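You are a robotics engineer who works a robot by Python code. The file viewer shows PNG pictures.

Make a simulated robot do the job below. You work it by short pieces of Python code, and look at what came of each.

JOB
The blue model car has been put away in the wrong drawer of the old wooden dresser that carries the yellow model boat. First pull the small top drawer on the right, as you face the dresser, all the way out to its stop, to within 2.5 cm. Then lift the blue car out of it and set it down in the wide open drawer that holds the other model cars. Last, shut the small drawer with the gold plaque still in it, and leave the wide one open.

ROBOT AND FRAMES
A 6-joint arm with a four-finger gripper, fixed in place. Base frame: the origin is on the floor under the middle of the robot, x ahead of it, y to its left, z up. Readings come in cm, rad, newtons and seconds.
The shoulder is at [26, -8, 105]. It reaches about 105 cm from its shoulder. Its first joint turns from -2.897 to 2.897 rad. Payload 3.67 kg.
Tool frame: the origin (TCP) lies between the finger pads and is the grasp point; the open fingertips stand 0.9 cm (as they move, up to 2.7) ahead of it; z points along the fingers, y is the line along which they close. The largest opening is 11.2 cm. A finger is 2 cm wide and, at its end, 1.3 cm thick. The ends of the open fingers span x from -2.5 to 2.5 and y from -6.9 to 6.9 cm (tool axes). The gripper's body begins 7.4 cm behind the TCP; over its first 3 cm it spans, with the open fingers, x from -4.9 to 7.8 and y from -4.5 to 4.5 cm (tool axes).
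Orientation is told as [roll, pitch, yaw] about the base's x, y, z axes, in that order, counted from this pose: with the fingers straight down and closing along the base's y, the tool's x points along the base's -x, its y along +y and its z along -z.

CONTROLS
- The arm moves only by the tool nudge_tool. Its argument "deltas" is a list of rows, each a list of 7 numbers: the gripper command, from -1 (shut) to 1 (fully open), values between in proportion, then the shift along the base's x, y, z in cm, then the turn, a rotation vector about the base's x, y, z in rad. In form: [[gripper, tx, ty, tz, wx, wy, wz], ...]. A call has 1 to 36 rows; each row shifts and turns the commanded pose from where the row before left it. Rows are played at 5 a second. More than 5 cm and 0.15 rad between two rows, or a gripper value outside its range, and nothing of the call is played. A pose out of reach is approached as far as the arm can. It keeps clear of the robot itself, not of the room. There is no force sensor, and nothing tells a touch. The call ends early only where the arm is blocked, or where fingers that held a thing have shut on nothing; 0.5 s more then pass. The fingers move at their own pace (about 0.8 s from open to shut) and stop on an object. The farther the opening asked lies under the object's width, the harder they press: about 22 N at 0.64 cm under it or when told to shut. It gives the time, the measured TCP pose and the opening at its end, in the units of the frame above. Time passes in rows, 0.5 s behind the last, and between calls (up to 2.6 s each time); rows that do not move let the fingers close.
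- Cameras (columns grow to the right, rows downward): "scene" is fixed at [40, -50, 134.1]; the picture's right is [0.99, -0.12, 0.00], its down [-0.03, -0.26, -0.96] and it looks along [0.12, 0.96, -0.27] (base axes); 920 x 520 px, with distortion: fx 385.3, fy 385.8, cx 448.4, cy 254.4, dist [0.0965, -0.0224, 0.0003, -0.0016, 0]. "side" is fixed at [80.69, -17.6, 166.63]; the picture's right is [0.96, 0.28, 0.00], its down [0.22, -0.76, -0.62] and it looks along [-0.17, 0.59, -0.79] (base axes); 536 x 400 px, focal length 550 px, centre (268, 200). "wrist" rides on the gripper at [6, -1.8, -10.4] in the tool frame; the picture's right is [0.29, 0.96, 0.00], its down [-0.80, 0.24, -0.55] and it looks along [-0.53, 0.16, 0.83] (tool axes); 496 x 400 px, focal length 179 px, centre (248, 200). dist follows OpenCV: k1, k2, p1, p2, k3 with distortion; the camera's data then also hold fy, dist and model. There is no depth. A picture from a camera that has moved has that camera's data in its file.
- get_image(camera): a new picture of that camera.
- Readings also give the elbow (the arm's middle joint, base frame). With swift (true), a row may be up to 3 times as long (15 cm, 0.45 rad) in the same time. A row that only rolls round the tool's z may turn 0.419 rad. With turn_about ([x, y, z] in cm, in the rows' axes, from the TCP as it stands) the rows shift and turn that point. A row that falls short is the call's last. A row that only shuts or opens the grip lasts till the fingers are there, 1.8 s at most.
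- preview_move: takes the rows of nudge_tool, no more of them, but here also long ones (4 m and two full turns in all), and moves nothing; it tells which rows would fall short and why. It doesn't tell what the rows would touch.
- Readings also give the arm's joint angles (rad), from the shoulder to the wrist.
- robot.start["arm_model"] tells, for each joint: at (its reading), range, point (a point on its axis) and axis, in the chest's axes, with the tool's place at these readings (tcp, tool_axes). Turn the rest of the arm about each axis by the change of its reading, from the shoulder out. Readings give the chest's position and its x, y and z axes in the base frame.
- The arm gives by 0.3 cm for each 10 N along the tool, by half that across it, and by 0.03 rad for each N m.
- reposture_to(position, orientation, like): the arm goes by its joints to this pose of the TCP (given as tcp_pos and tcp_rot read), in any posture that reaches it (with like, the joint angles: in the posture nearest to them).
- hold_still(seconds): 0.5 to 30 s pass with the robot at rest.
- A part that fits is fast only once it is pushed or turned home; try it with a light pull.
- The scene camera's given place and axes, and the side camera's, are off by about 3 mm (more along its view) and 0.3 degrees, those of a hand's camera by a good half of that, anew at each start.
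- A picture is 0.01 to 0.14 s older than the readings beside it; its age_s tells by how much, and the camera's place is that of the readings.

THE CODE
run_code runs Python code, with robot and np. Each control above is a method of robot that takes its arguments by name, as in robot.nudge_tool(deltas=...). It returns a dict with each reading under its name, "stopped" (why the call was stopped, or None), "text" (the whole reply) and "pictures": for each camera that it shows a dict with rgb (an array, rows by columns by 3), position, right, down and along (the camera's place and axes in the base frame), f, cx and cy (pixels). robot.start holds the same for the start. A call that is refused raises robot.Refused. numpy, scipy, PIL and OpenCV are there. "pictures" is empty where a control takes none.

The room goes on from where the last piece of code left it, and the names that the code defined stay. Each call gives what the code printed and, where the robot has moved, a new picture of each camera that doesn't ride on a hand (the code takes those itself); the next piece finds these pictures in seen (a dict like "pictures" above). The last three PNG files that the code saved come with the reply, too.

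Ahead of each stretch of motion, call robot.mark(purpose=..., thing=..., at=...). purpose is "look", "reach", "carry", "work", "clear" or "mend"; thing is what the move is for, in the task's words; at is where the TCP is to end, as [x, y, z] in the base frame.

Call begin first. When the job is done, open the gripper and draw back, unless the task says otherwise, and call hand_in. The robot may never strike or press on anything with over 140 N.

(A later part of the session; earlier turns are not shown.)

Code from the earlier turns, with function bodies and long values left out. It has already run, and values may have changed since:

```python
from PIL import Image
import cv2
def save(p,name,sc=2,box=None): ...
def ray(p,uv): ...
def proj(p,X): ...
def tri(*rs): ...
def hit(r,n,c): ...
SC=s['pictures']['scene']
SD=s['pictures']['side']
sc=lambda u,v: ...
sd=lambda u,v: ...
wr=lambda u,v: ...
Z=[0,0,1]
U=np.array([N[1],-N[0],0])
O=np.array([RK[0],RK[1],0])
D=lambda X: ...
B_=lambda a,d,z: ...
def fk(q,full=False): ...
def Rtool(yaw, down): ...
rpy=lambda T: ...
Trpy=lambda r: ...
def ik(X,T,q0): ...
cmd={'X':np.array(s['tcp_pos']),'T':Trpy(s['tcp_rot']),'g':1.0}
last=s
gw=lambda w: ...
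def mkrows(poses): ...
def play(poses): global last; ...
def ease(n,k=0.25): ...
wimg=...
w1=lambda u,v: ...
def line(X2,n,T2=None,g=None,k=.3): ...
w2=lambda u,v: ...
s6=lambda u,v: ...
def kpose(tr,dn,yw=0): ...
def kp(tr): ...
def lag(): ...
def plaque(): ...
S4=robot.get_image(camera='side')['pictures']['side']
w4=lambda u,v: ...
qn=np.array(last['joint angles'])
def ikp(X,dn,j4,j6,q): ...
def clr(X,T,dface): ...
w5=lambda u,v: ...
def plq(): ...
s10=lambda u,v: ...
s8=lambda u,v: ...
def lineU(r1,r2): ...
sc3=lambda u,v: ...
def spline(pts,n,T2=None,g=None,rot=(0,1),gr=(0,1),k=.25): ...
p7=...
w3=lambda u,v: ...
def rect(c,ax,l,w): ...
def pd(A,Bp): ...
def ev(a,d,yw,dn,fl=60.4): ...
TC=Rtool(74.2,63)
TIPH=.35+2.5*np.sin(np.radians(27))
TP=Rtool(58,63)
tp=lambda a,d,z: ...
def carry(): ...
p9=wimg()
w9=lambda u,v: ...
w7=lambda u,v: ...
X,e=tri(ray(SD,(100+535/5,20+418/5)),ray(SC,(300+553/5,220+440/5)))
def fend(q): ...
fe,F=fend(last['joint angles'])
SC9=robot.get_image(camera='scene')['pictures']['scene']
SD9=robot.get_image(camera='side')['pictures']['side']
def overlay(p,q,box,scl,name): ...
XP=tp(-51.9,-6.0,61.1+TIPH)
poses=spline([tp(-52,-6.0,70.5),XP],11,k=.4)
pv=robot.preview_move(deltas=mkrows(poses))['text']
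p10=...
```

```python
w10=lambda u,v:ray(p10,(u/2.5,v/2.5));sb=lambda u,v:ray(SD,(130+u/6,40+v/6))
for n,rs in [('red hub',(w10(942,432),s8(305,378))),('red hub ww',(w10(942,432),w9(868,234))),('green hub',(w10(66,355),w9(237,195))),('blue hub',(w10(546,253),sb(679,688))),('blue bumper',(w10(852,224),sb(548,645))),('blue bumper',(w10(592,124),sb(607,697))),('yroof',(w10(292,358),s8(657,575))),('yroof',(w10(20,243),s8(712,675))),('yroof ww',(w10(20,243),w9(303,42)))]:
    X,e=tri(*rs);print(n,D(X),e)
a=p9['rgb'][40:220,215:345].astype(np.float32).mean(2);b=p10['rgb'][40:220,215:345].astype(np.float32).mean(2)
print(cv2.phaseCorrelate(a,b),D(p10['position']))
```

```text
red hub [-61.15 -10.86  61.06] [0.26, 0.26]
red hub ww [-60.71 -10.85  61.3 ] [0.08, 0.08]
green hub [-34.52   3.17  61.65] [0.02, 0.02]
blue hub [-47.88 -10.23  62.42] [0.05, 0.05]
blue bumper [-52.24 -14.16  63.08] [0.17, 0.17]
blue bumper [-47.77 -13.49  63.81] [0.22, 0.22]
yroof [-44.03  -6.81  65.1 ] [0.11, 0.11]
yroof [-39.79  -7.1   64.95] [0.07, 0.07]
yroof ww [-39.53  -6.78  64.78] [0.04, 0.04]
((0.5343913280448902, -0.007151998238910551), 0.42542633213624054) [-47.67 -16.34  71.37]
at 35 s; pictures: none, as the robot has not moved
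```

```python
Xg,Tg=B_(-5.29,-6.2,84.58),TC;Xn,Tn=np.array(last['tcp_pos']),Trpy(last['tcp_rot'])
def mv(r):
    o,d=r;R=Tn@Tg.T;return Xn+R@(o-Xg),R@d
for n,rs in [('blue trunk',(mv(s10(708,225)),sb(862,543))),('blue trunk',(mv(s10(468,112)),sb(790,480))),('yel trunk',(w10(333,450),s8(865,538))),('yel trunk ww',(w10(333,450),w9(430,275))),('yel ws',(w10(52,127),s8(677,717))),('yel ws',(w10(326,267),s8(620,622))),('yel bon',(w10(372,35),s8(480,668)))]:
    X,e=tri(*rs);print(n,D(X),e)
yv=Tn[:,1]
print('blue hubs',[D(hit(sb(*uv),yv,Xn@yv-2.9)) for uv in [(679,688),(826,590)]])
print('yel hub',[D(hit(w10(412,165),U,O@U+a)) for a in (-44.8,-45.1)])
print('yel hubs side',[D(hit(s8(*uv),U,O@U+a)) for uv,a in [((618,788),-39.2),((866,704),-38.5)]])
print('blue ws',D(hit(w10(555,381),yv,Xn@yv-2.2)),D(hit(w10(718,425),yv,Xn@yv+2.2)),'roof',D(hit(w10(692,497),yv,Xn@yv+2.15)))
for z in (64,64.5,65,65.5,66):print(z,np.linalg.norm(hit(w10(541,462),Z,z)-hit(w10(692,497),Z,z)),np.linalg.norm(hit(w10(20,243),Z,z)-hit(w10(292,358),Z,z)))
```

```text
blue trunk [-50.68   0.33  63.7 ] [0.08, 0.08]
blue trunk [-55.87  -0.5   63.46] [0.03, 0.03]
yel trunk [-43.78   0.69  63.17] [0.14, 0.14]
yel trunk ww [-43.67   1.17  62.81] [0.09, 0.09]
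yel ws [-39.88  -8.34  63.45] [0.02, 0.02]
yel ws [-44.1   -8.12  63.58] [0.09, 0.09]
yel bon [-44.79 -12.59  63.39] [0.14, 0.14]
blue hubs [array([-47.94, -10.24,  62.31]), array([-49.86,  -1.98,  62.51])]
yel hub [array([-44.8 ,  -9.55,  61.14]), array([-45.1 , -10.26,  62.2 ])]
yel hubs side [array([-39.2 , -10.8 ,  62.16]), array([-38.5 ,  -2.28,  62.15])]
blue ws [-49.18  -7.97  63.54] [-53.49  -8.88  63.38] roof [-53.76  -7.45  64.85]
64 4.781941125084427 4.794928122128266
64.5 4.457521781455901 4.469627706787142
65 4.1331024378273815 4.144327291446001
65.5 3.808683094198863 3.8190268761048767
66 3.4842637505703378 3.493726460763752
at 35 s; pictures: none, as the robot has not moved
```

```python
TIPC=np.array([-2.4,0,2.6])
def pp(d):
    T=Rtool(46,np.interp(d,[-28.8,0],[85,58]));return B_(-.15,d,83.9)-T@TIPC,T,-1
q=np.array([-.8,.5,0,2,0,.4,0])
for d in np.linspace(-30,0,7):
    X,T,_=pp(d);q,c=ik(X,T,q);print(d,D(X),q,D(X+T@[-4.9,0,-7.4]),D(X+T@[-5.5,0,-9]))
up=XP+np.array([0,0,10.5])
rel=[(XP,TP,gw(7.4))];keep=dict(cmd);cmd['g']=gw(7.4);rel+=line(up,7);cmd['X']=up
Xs,Ts,_=pp(-30.2)
def goknob():return spline([B_(-49.5,-10.5,82.5),B_(-40,-22,86.3),B_(-27,-32,86.5),B_(-10,-34,86.4),Xs],22,Ts,-1,rot=(.1,.75),gr=(.05,.55))
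gp=goknob();cmd.update(keep)
q=np.array(last['joint angles'])
for X,T,g in gp:
    q,c=ik(X,T,q);print(D(X),q)
pv=robot.preview_move(deltas=mkrows(rel+gp))['text'];print(pv)
if 'every row' in pv:
    robot.mark(purpose='clear',thing='blue model car',at=up.tolist())
    play(rel);p11=wimg(sc=2)
```

```text
-30.0 [ -0.11 -32.62  86.28] [-0.81  0.53  0.    2.06 -0.    0.47  0.01] [ -0.17 -28.38  94.08] [ -0.18 -27.92  95.73]
-25.0 [ -0.11 -27.76  86.11] [-0.81  0.58  0.    1.95 -0.    0.46  0.01] [ -0.16 -24.02  94.16] [ -0.17 -23.66  95.83]
-20.0 [ -0.11 -22.93  85.88] [-0.81  0.64  0.    1.86 -0.    0.41  0.01] [ -0.15 -19.86  94.21] [ -0.16 -19.64  95.9 ]
-15.0 [ -0.11 -18.08  85.63] [-0.81  0.7   0.    1.75 -0.    0.37  0.01] [ -0.14 -15.7   94.18] [ -0.14 -15.62  95.89]
-10.0 [ -0.11 -13.22  85.38] [-0.81  0.77  0.    1.64 -0.    0.33  0.01] [ -0.13 -11.54  94.09] [ -0.13 -11.6   95.8 ]
-5.0 [-0.1  -8.33 85.11] [-0.8   0.84  0.    1.52 -0.    0.3   0.  ] [-0.12 -7.37 93.93] [-0.11 -7.57 95.63]
0.0 [-0.1  -3.41 84.83] [-0.8   0.93  0.    1.38 -0.    0.27  0.  ] [-0.11 -3.18 93.71] [-0.1  -3.52 95.38]
[-51.59  -7.22  75.73] [-1.46  1.36  0.    0.74 -0.33  0.65  0.67]
[-51.41  -7.59  76.94] [-1.46  1.32  0.    0.79 -0.34  0.63  0.68]
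[-51.    -8.27  78.87] [-1.46  1.25  0.    0.88 -0.35  0.61  0.7 ]
[-50.28  -9.39  81.16] [-1.46  1.17  0.    0.99 -0.37  0.58  0.72]
[-49.09 -11.07  82.92] [-1.46  1.09  0.    1.11 -0.38  0.56  0.74]
[-47.05 -13.77  84.36] [-1.46  0.99  0.    1.27 -0.38  0.52  0.77]
[-44.43 -17.05  85.48] [-1.46  0.89  0.    1.43 -0.38  0.49  0.8 ]
[-41.56 -20.35  86.16] [-1.45  0.81  0.    1.58 -0.37  0.46  0.81]
[-38.69 -23.27  86.34] [-1.44  0.75  0.    1.69 -0.34  0.45  0.8 ]
[-35.54 -26.    86.42] [-1.42  0.69  0.    1.79 -0.29  0.44  0.77]
[-32.21 -28.55  86.47] [-1.39  0.64  0.    1.88 -0.24  0.44  0.73]
[-28.87 -30.83  86.5 ] [-1.36  0.59  0.    1.96 -0.19  0.44  0.67]
[-25.61 -32.7   86.5 ] [-1.32  0.55  0.    2.02 -0.15  0.44  0.61]
[-21.82 -33.73  86.48] [-1.26  0.53  0.    2.06 -0.11  0.45  0.53]
[-17.59 -34.08  86.46] [-1.18  0.51  0.    2.09 -0.07  0.46  0.44]
[-13.27 -34.07  86.43] [-1.09  0.5   0.    2.11 -0.06  0.45  0.34]
[ -9.26 -33.98  86.39] [-1.01  0.5   0.    2.12 -0.04  0.44  0.24]
[ -5.97 -33.75  86.36] [-0.94  0.5   0.    2.11 -0.03  0.44  0.16]
[ -3.4  -33.42  86.33] [-0.88  0.51  0.    2.1  -0.02  0.45  0.09]
[ -1.57 -33.1   86.3 ] [-0.84  0.52  0.    2.08 -0.01  0.46  0.05]
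[ -0.47 -32.89  86.29] [-0.82  0.52  0.    2.07 -0.    0.46  0.02]
[ -0.11 -32.82  86.28] [-0.81  0.52  0.    2.07 -0.    0.47  0.01]
every row is in reach
stopped None t 37.5 D [-51.74  -7.11  75.29] cmdD [-51.65  -7.11  75.31] w 7.35 roterr [ 3.  2. -3.] q [-1.461, 1.361, 0.0, 0.728, -0.332, 0.644, 0.677]
at 37 s; pictures: scene, side, w.png
```

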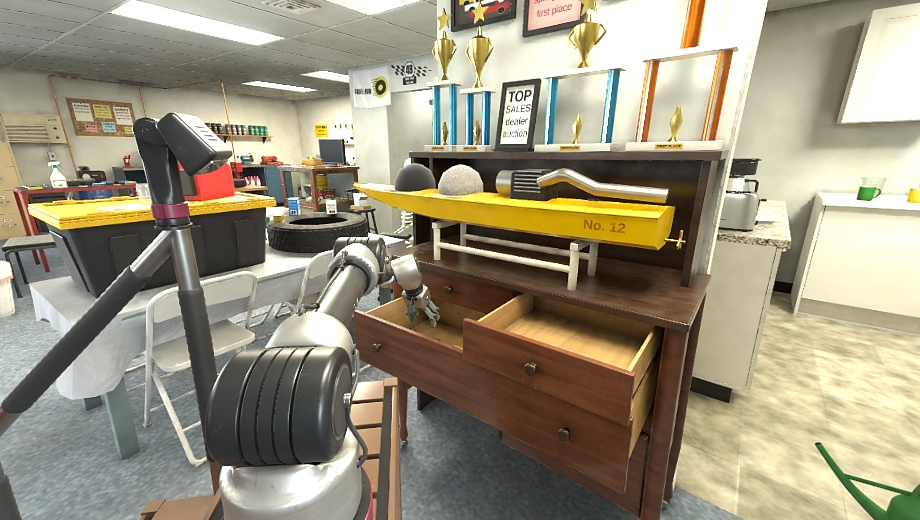

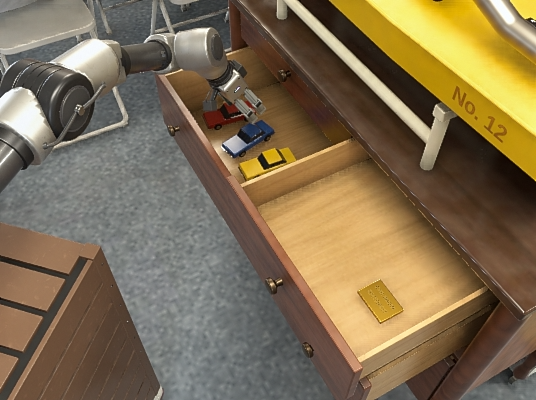

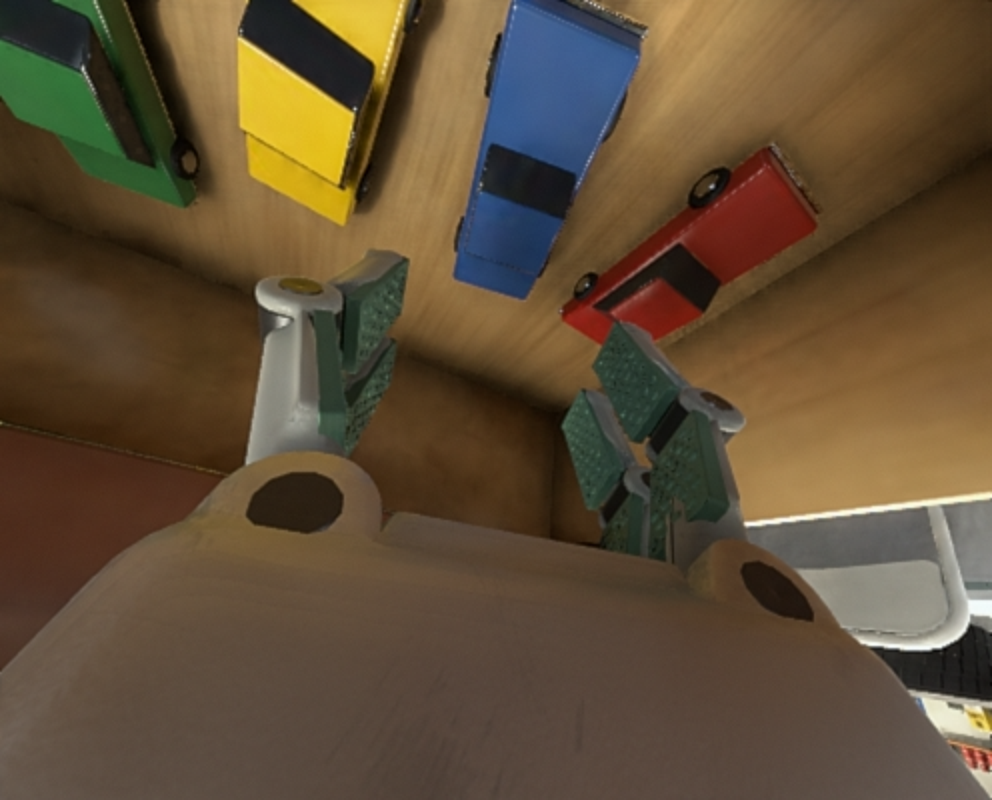

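```python
robot.mark(purpose='reach',thing='knob of the small drawer with the gold plaque',at=Xs.tolist())
play(goknob());p12=wimg(sc=2)
save(robot.get_image(camera='side')['pictures']['side'],'a.png',8,(215,230,325,330))
```

```text
stopped None t 42.2 D [ -0.07 -32.82  86.24] cmdD [ -0.11 -32.82  86.28] w 0.01 roterr [1. 0. 3.] q [-0.813, 0.518, 0.0, 2.066, -0.002, 0.469, 0.009]
at 42 s; pictures: scene, side, w.png, a.png
```

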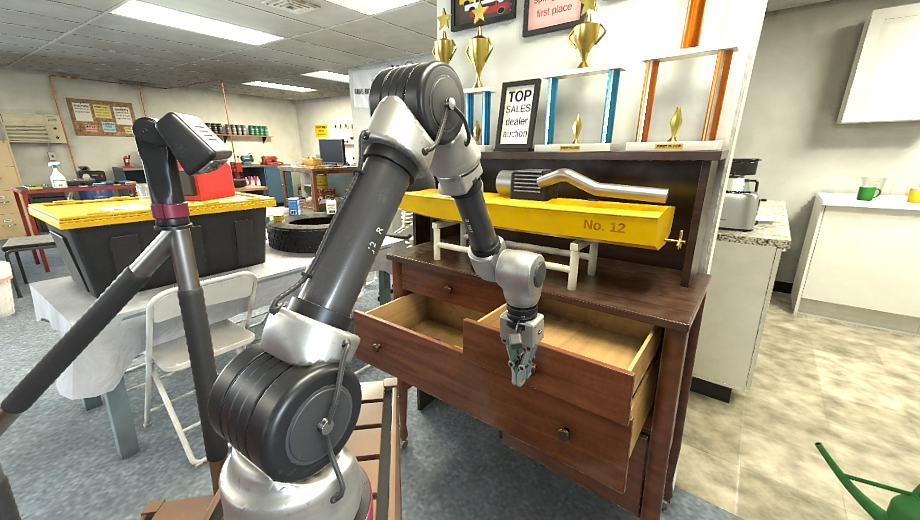

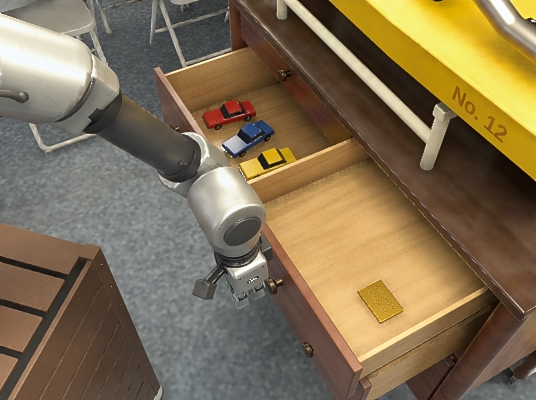

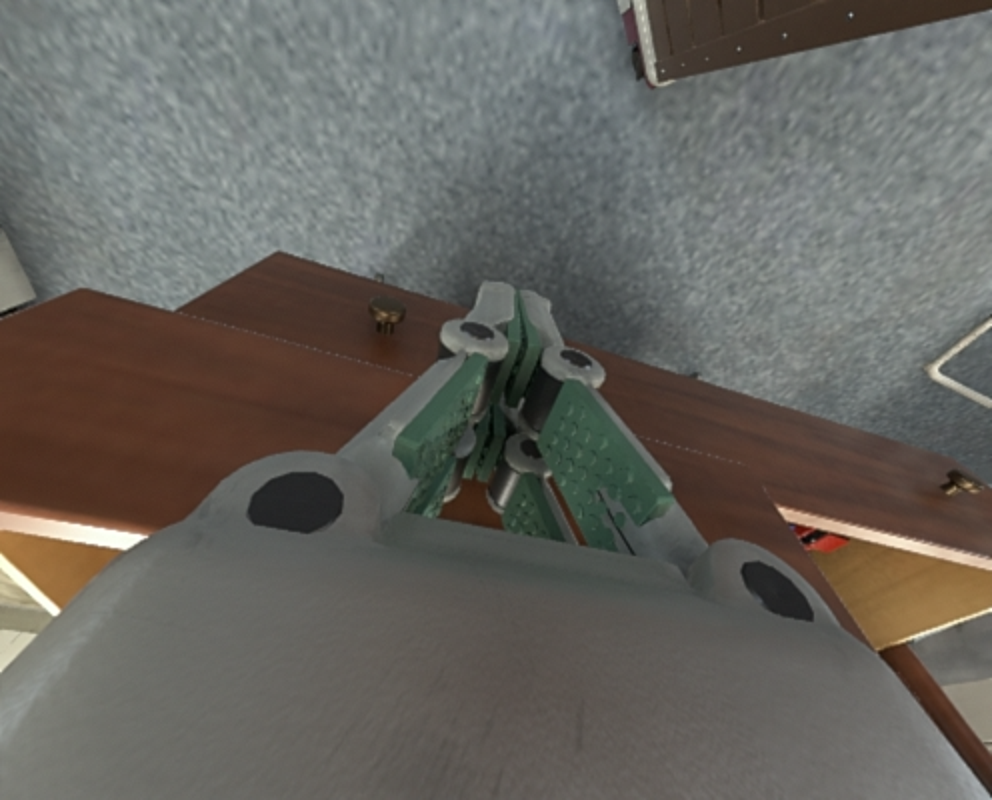

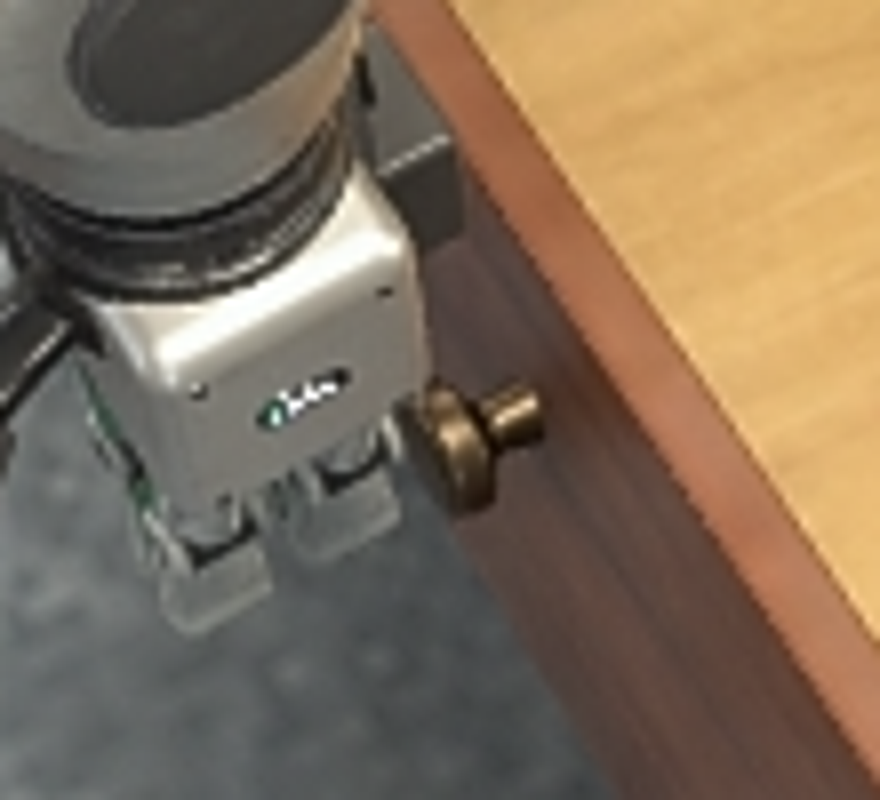

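```python
poses=[pp(-30.2+29.4*e) for e in ease(24,.33)]
pv=robot.preview_move(deltas=mkrows(poses))['text'];print(pv)
if 'every row' in pv:
    robot.mark(purpose='work',thing='small drawer with the gold plaque, pushed shut',at=pp(0)[0].tolist())
    play(poses);print(lag());p13=wimg(sc=2)
    S13=robot.get_image(camera='side')['pictures']['side']
    def cmp(Sx,box=(440,250,530,340),name='a.png'):
        ims=[np.array(Image.fromarray(p['rgb'].astype(np.uint8)).crop(box).resize(((box[2]-box[0])*8,(box[3]-box[1])*8),Image.BICUBIC)) for p in (SD,Sx)]
        Image.fromarray(np.hstack(ims)).save(name)
    cmp(S13)
    def edge(Sx):
        ds=np.arange(-1,5,.02);pr=0
        g=Sx['rgb'].astype(np.float32);g=g[...,1]/np.maximum(g[...,0],1)
        for a in np.linspace(7,15,20):
            uv=np.array([proj(SD,B_(a,d,78.4)) for d in ds],np.float32)-.5
            pr=pr+cv2.remap(g,uv[:,0][None],uv[:,1][None],cv2.INTER_LINEAR)[0]
        mid=(pr[:25].mean()+pr[-25:].mean())/2;return ds[np.argmax(pr<mid)]
    print('front edge start',edge(SD),'now',edge(S13))
```

```text
every row is in reach
stopped None t 47.3 D [-0.13 -4.11 84.77] cmdD [-0.1  -4.2  84.88] w 0.01 roterr [-6.  2. -3.] q [-0.806, 0.909, 0.0, 1.408, -0.014, 0.283, 0.016]
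0.0853260118902631
front edge start 2.340000000000003 now 1.6200000000000023
at 47 s; pictures: scene, side, w.png, a.png
```

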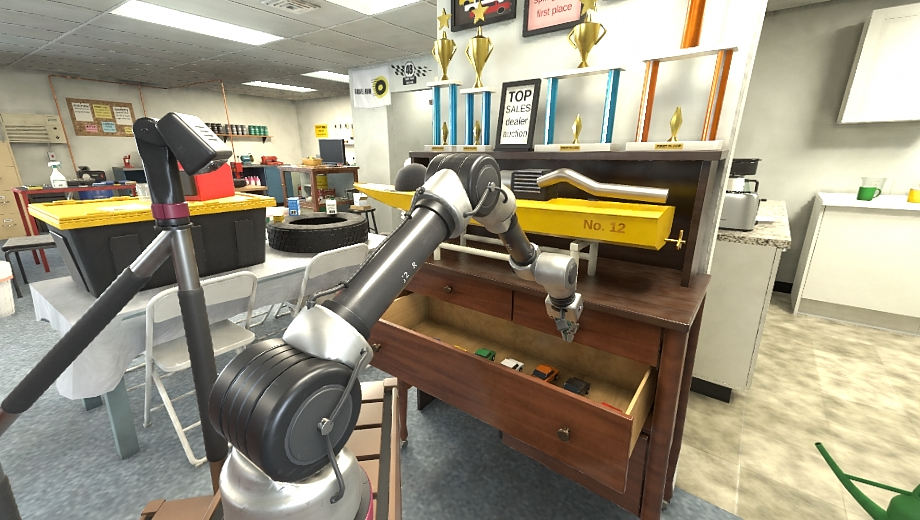

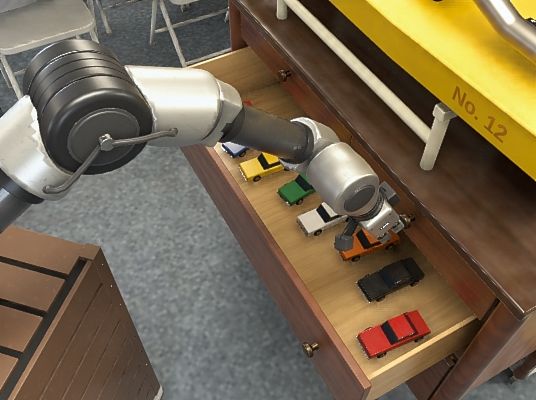

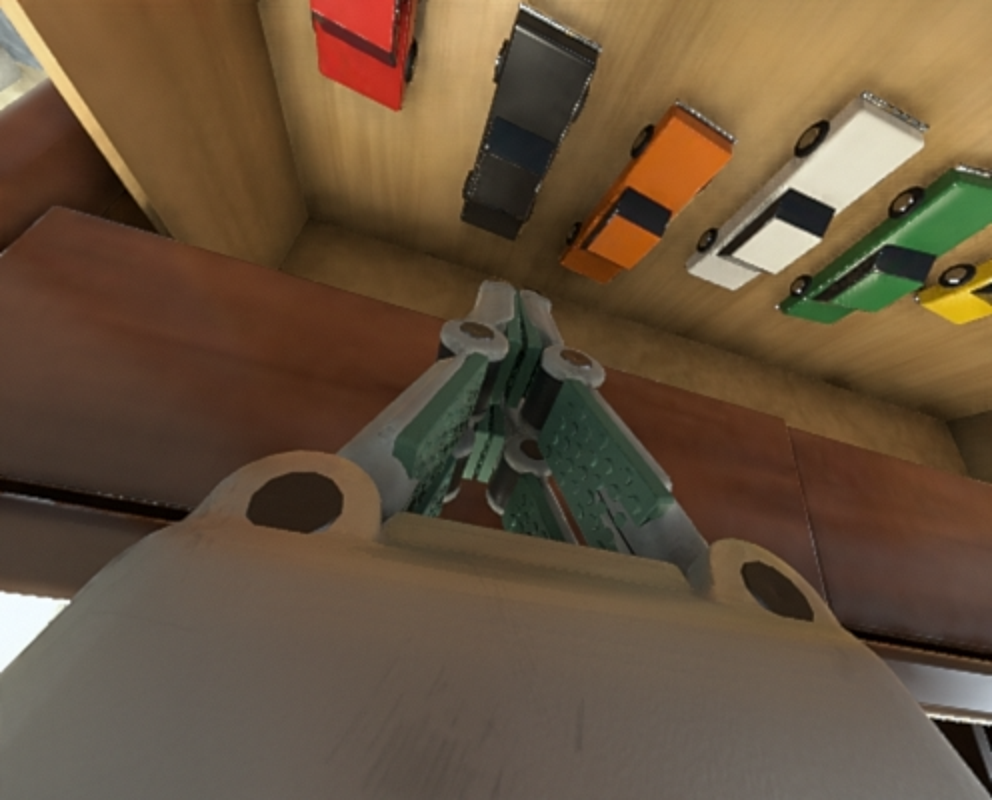

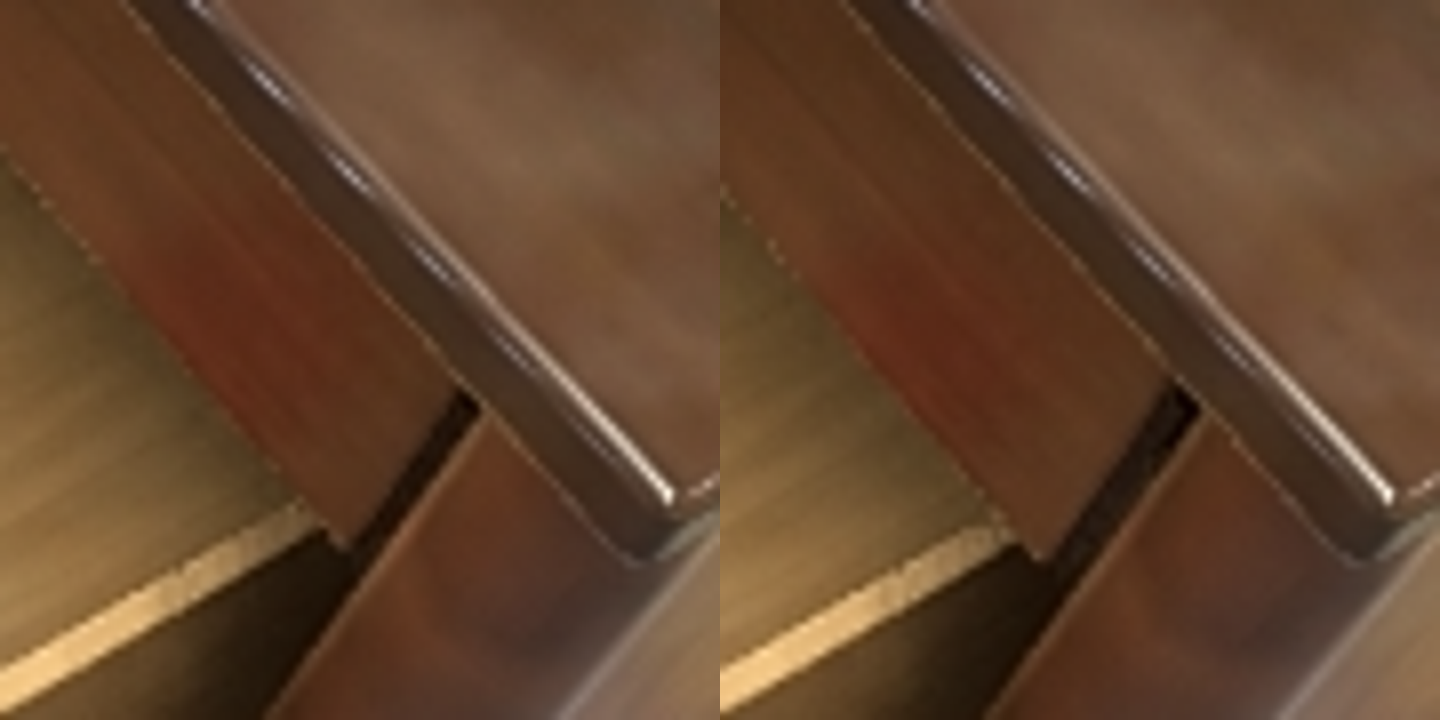

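```python
play([pp(-.35),pp(0.1)])
S14=robot.get_image(camera='side')['pictures']['side'];gap=edge(SD)-edge(S14);print('lag',lag(),'gap',gap)
if gap<.12:
    Xe=B_(0,-21,97);poses=spline([B_(-.1,-8,86),Xe],11,Rtool(46,76),1,gr=(.15,.8),k=.35)
    pv=robot.preview_move(deltas=mkrows(poses))['text'];print(pv)
    robot.mark(purpose='clear',thing='small drawer with the gold plaque',at=Xe.tolist())
    play(poses)
    S15=robot.get_image(camera='side')['pictures']['side'];print('gap',edge(SD)-edge(S15));cmp(S15);save(S15,'b.png',2.5);wimg(sc=2)
```

```text
stopped None t 48.0 D [-0.01 -3.49 84.82] cmdD [-0.1  -3.31 84.83] w 0.01 roterr [-5.  6.  1.] q [-0.805, 0.922, 0.0, 1.384, 0.005, 0.281, -0.003]
lag -0.18031339591522794 gap -0.020000000000000018
every row is in reach
stopped None t 50.5 D [  0.08 -20.85  96.96] cmdD [  0. -21.  97.] w 11.15 roterr [-0.  2.  0.] q [-0.806, 0.503, 0.0, 1.737, -0.003, 0.658, 0.005]
gap 0.0
at 51 s; pictures: scene, side, a.png, b.png, w.png
```

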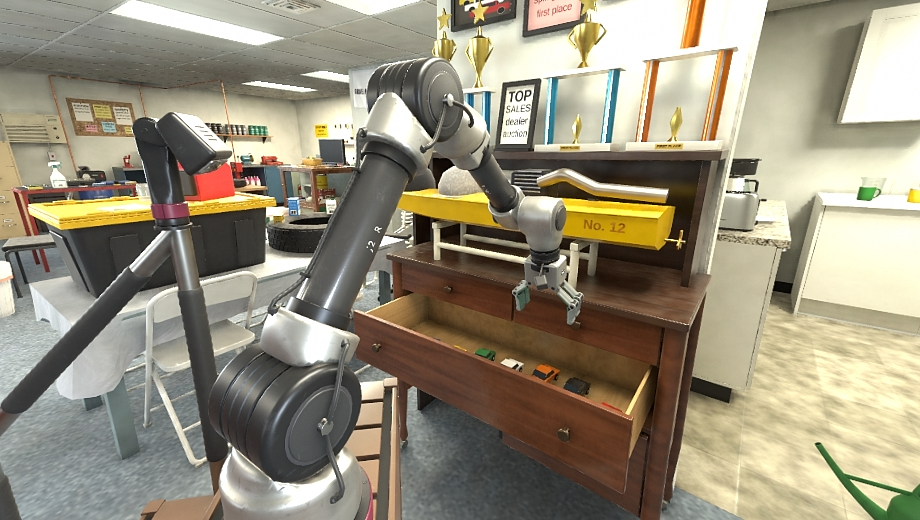

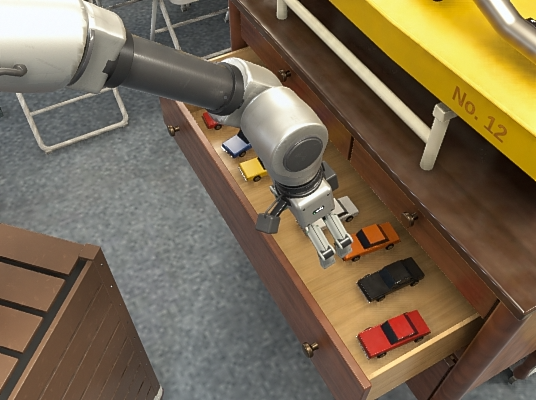

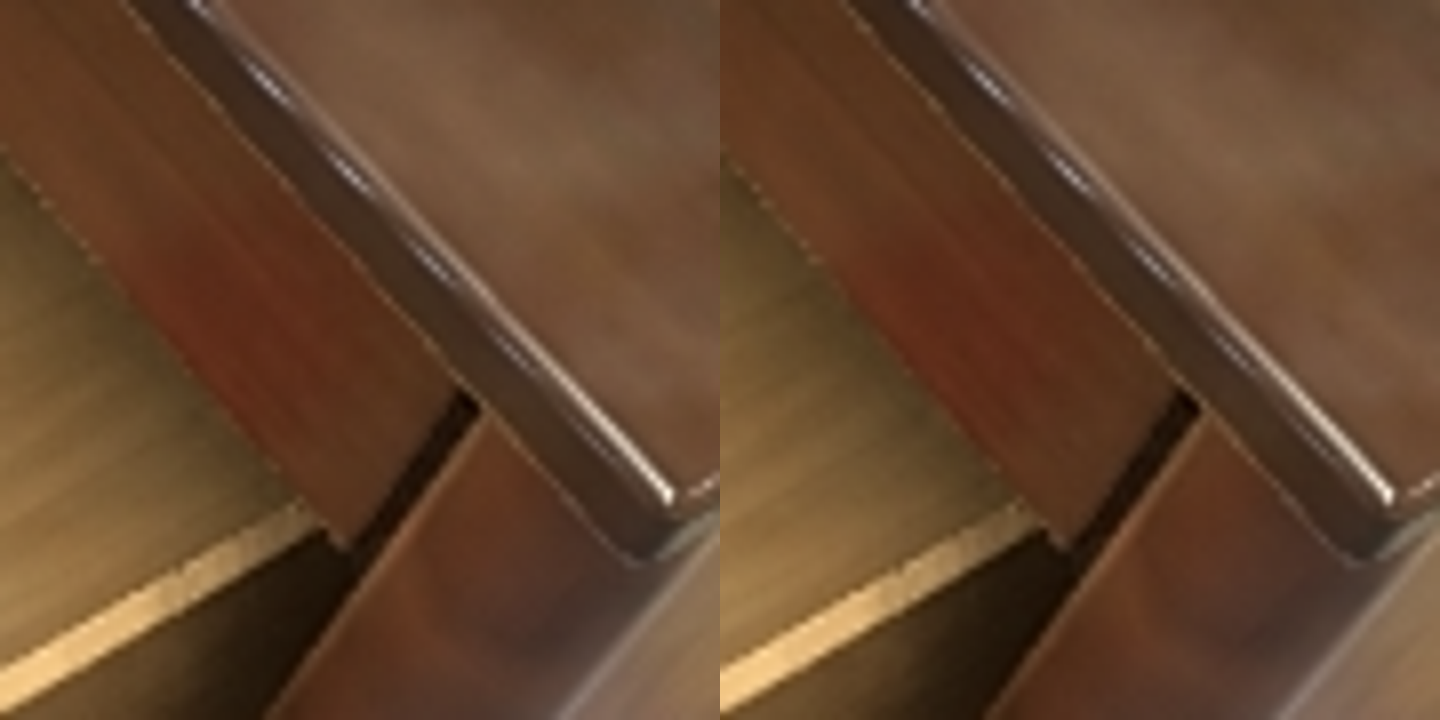

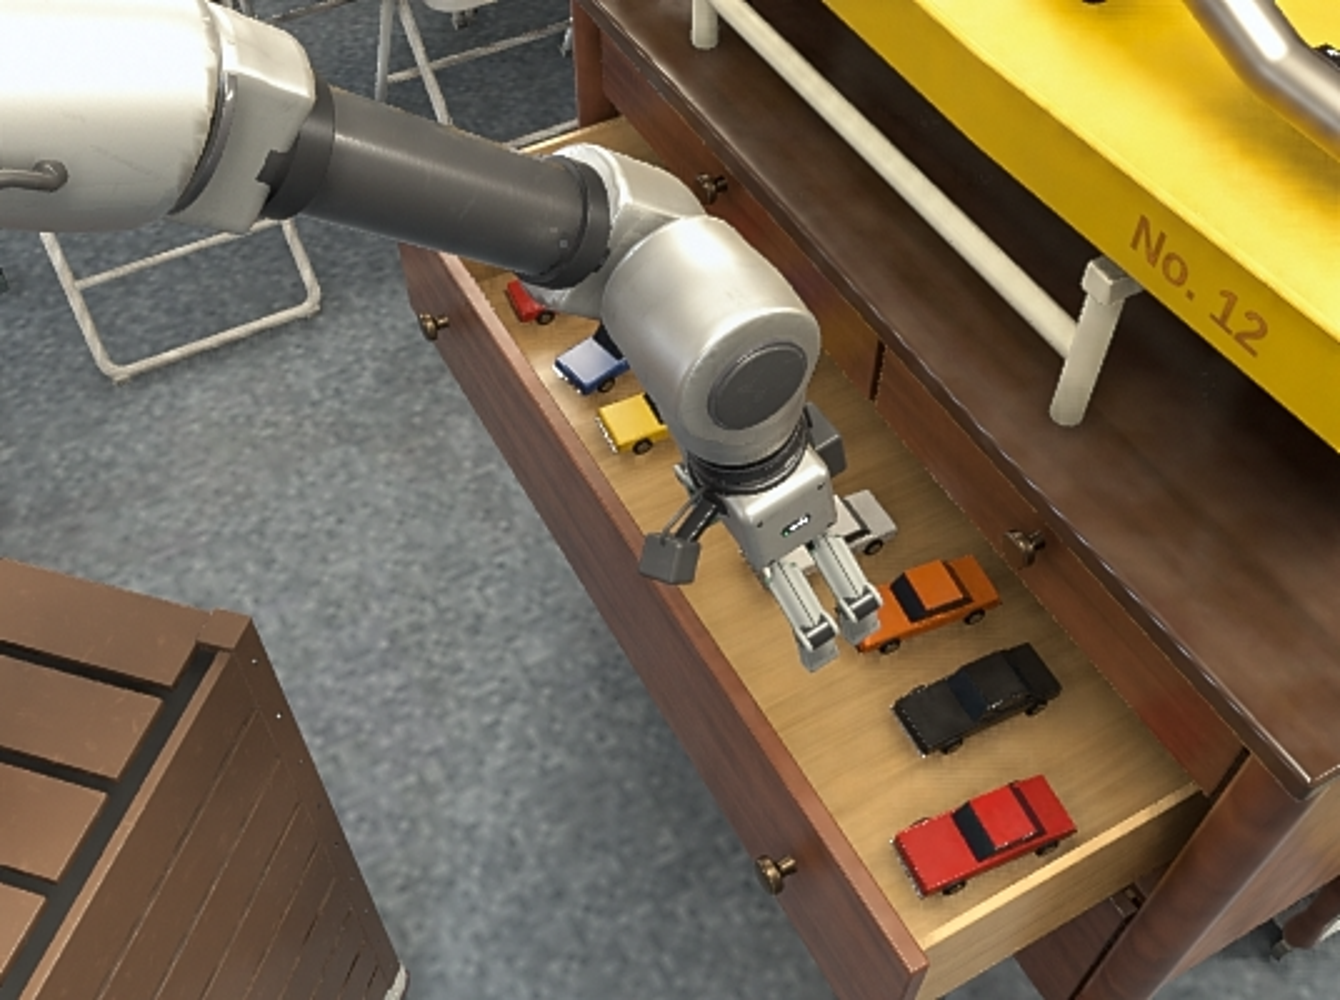

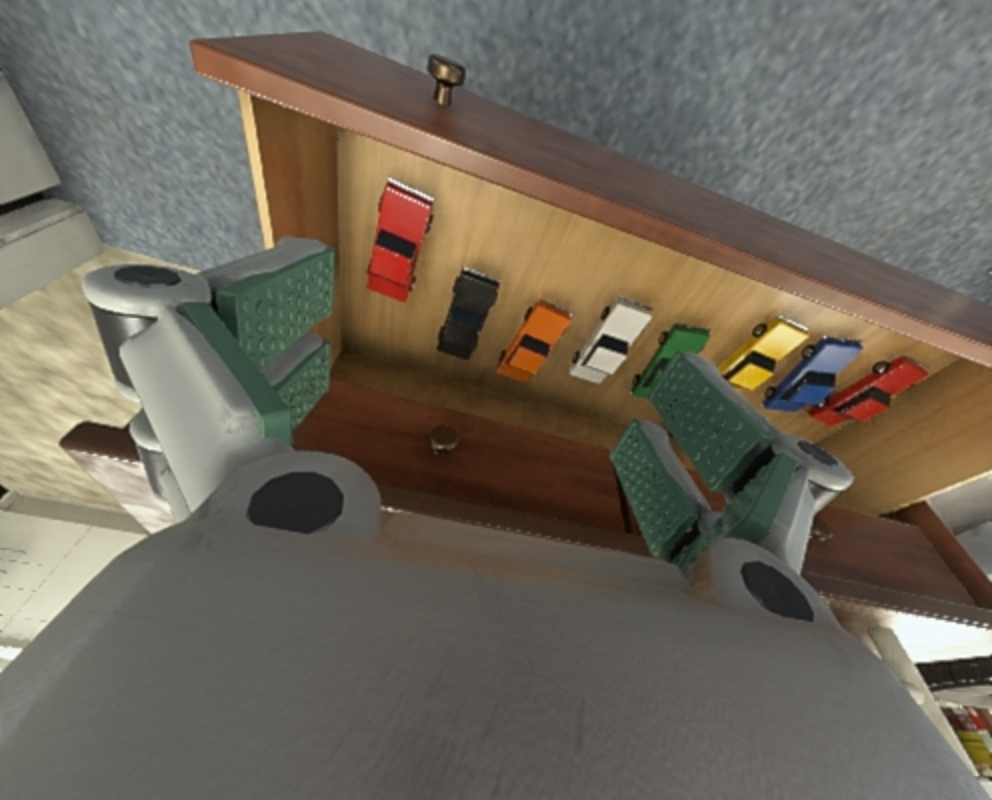

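Request:
hand_in()

```text
Handed in.
```

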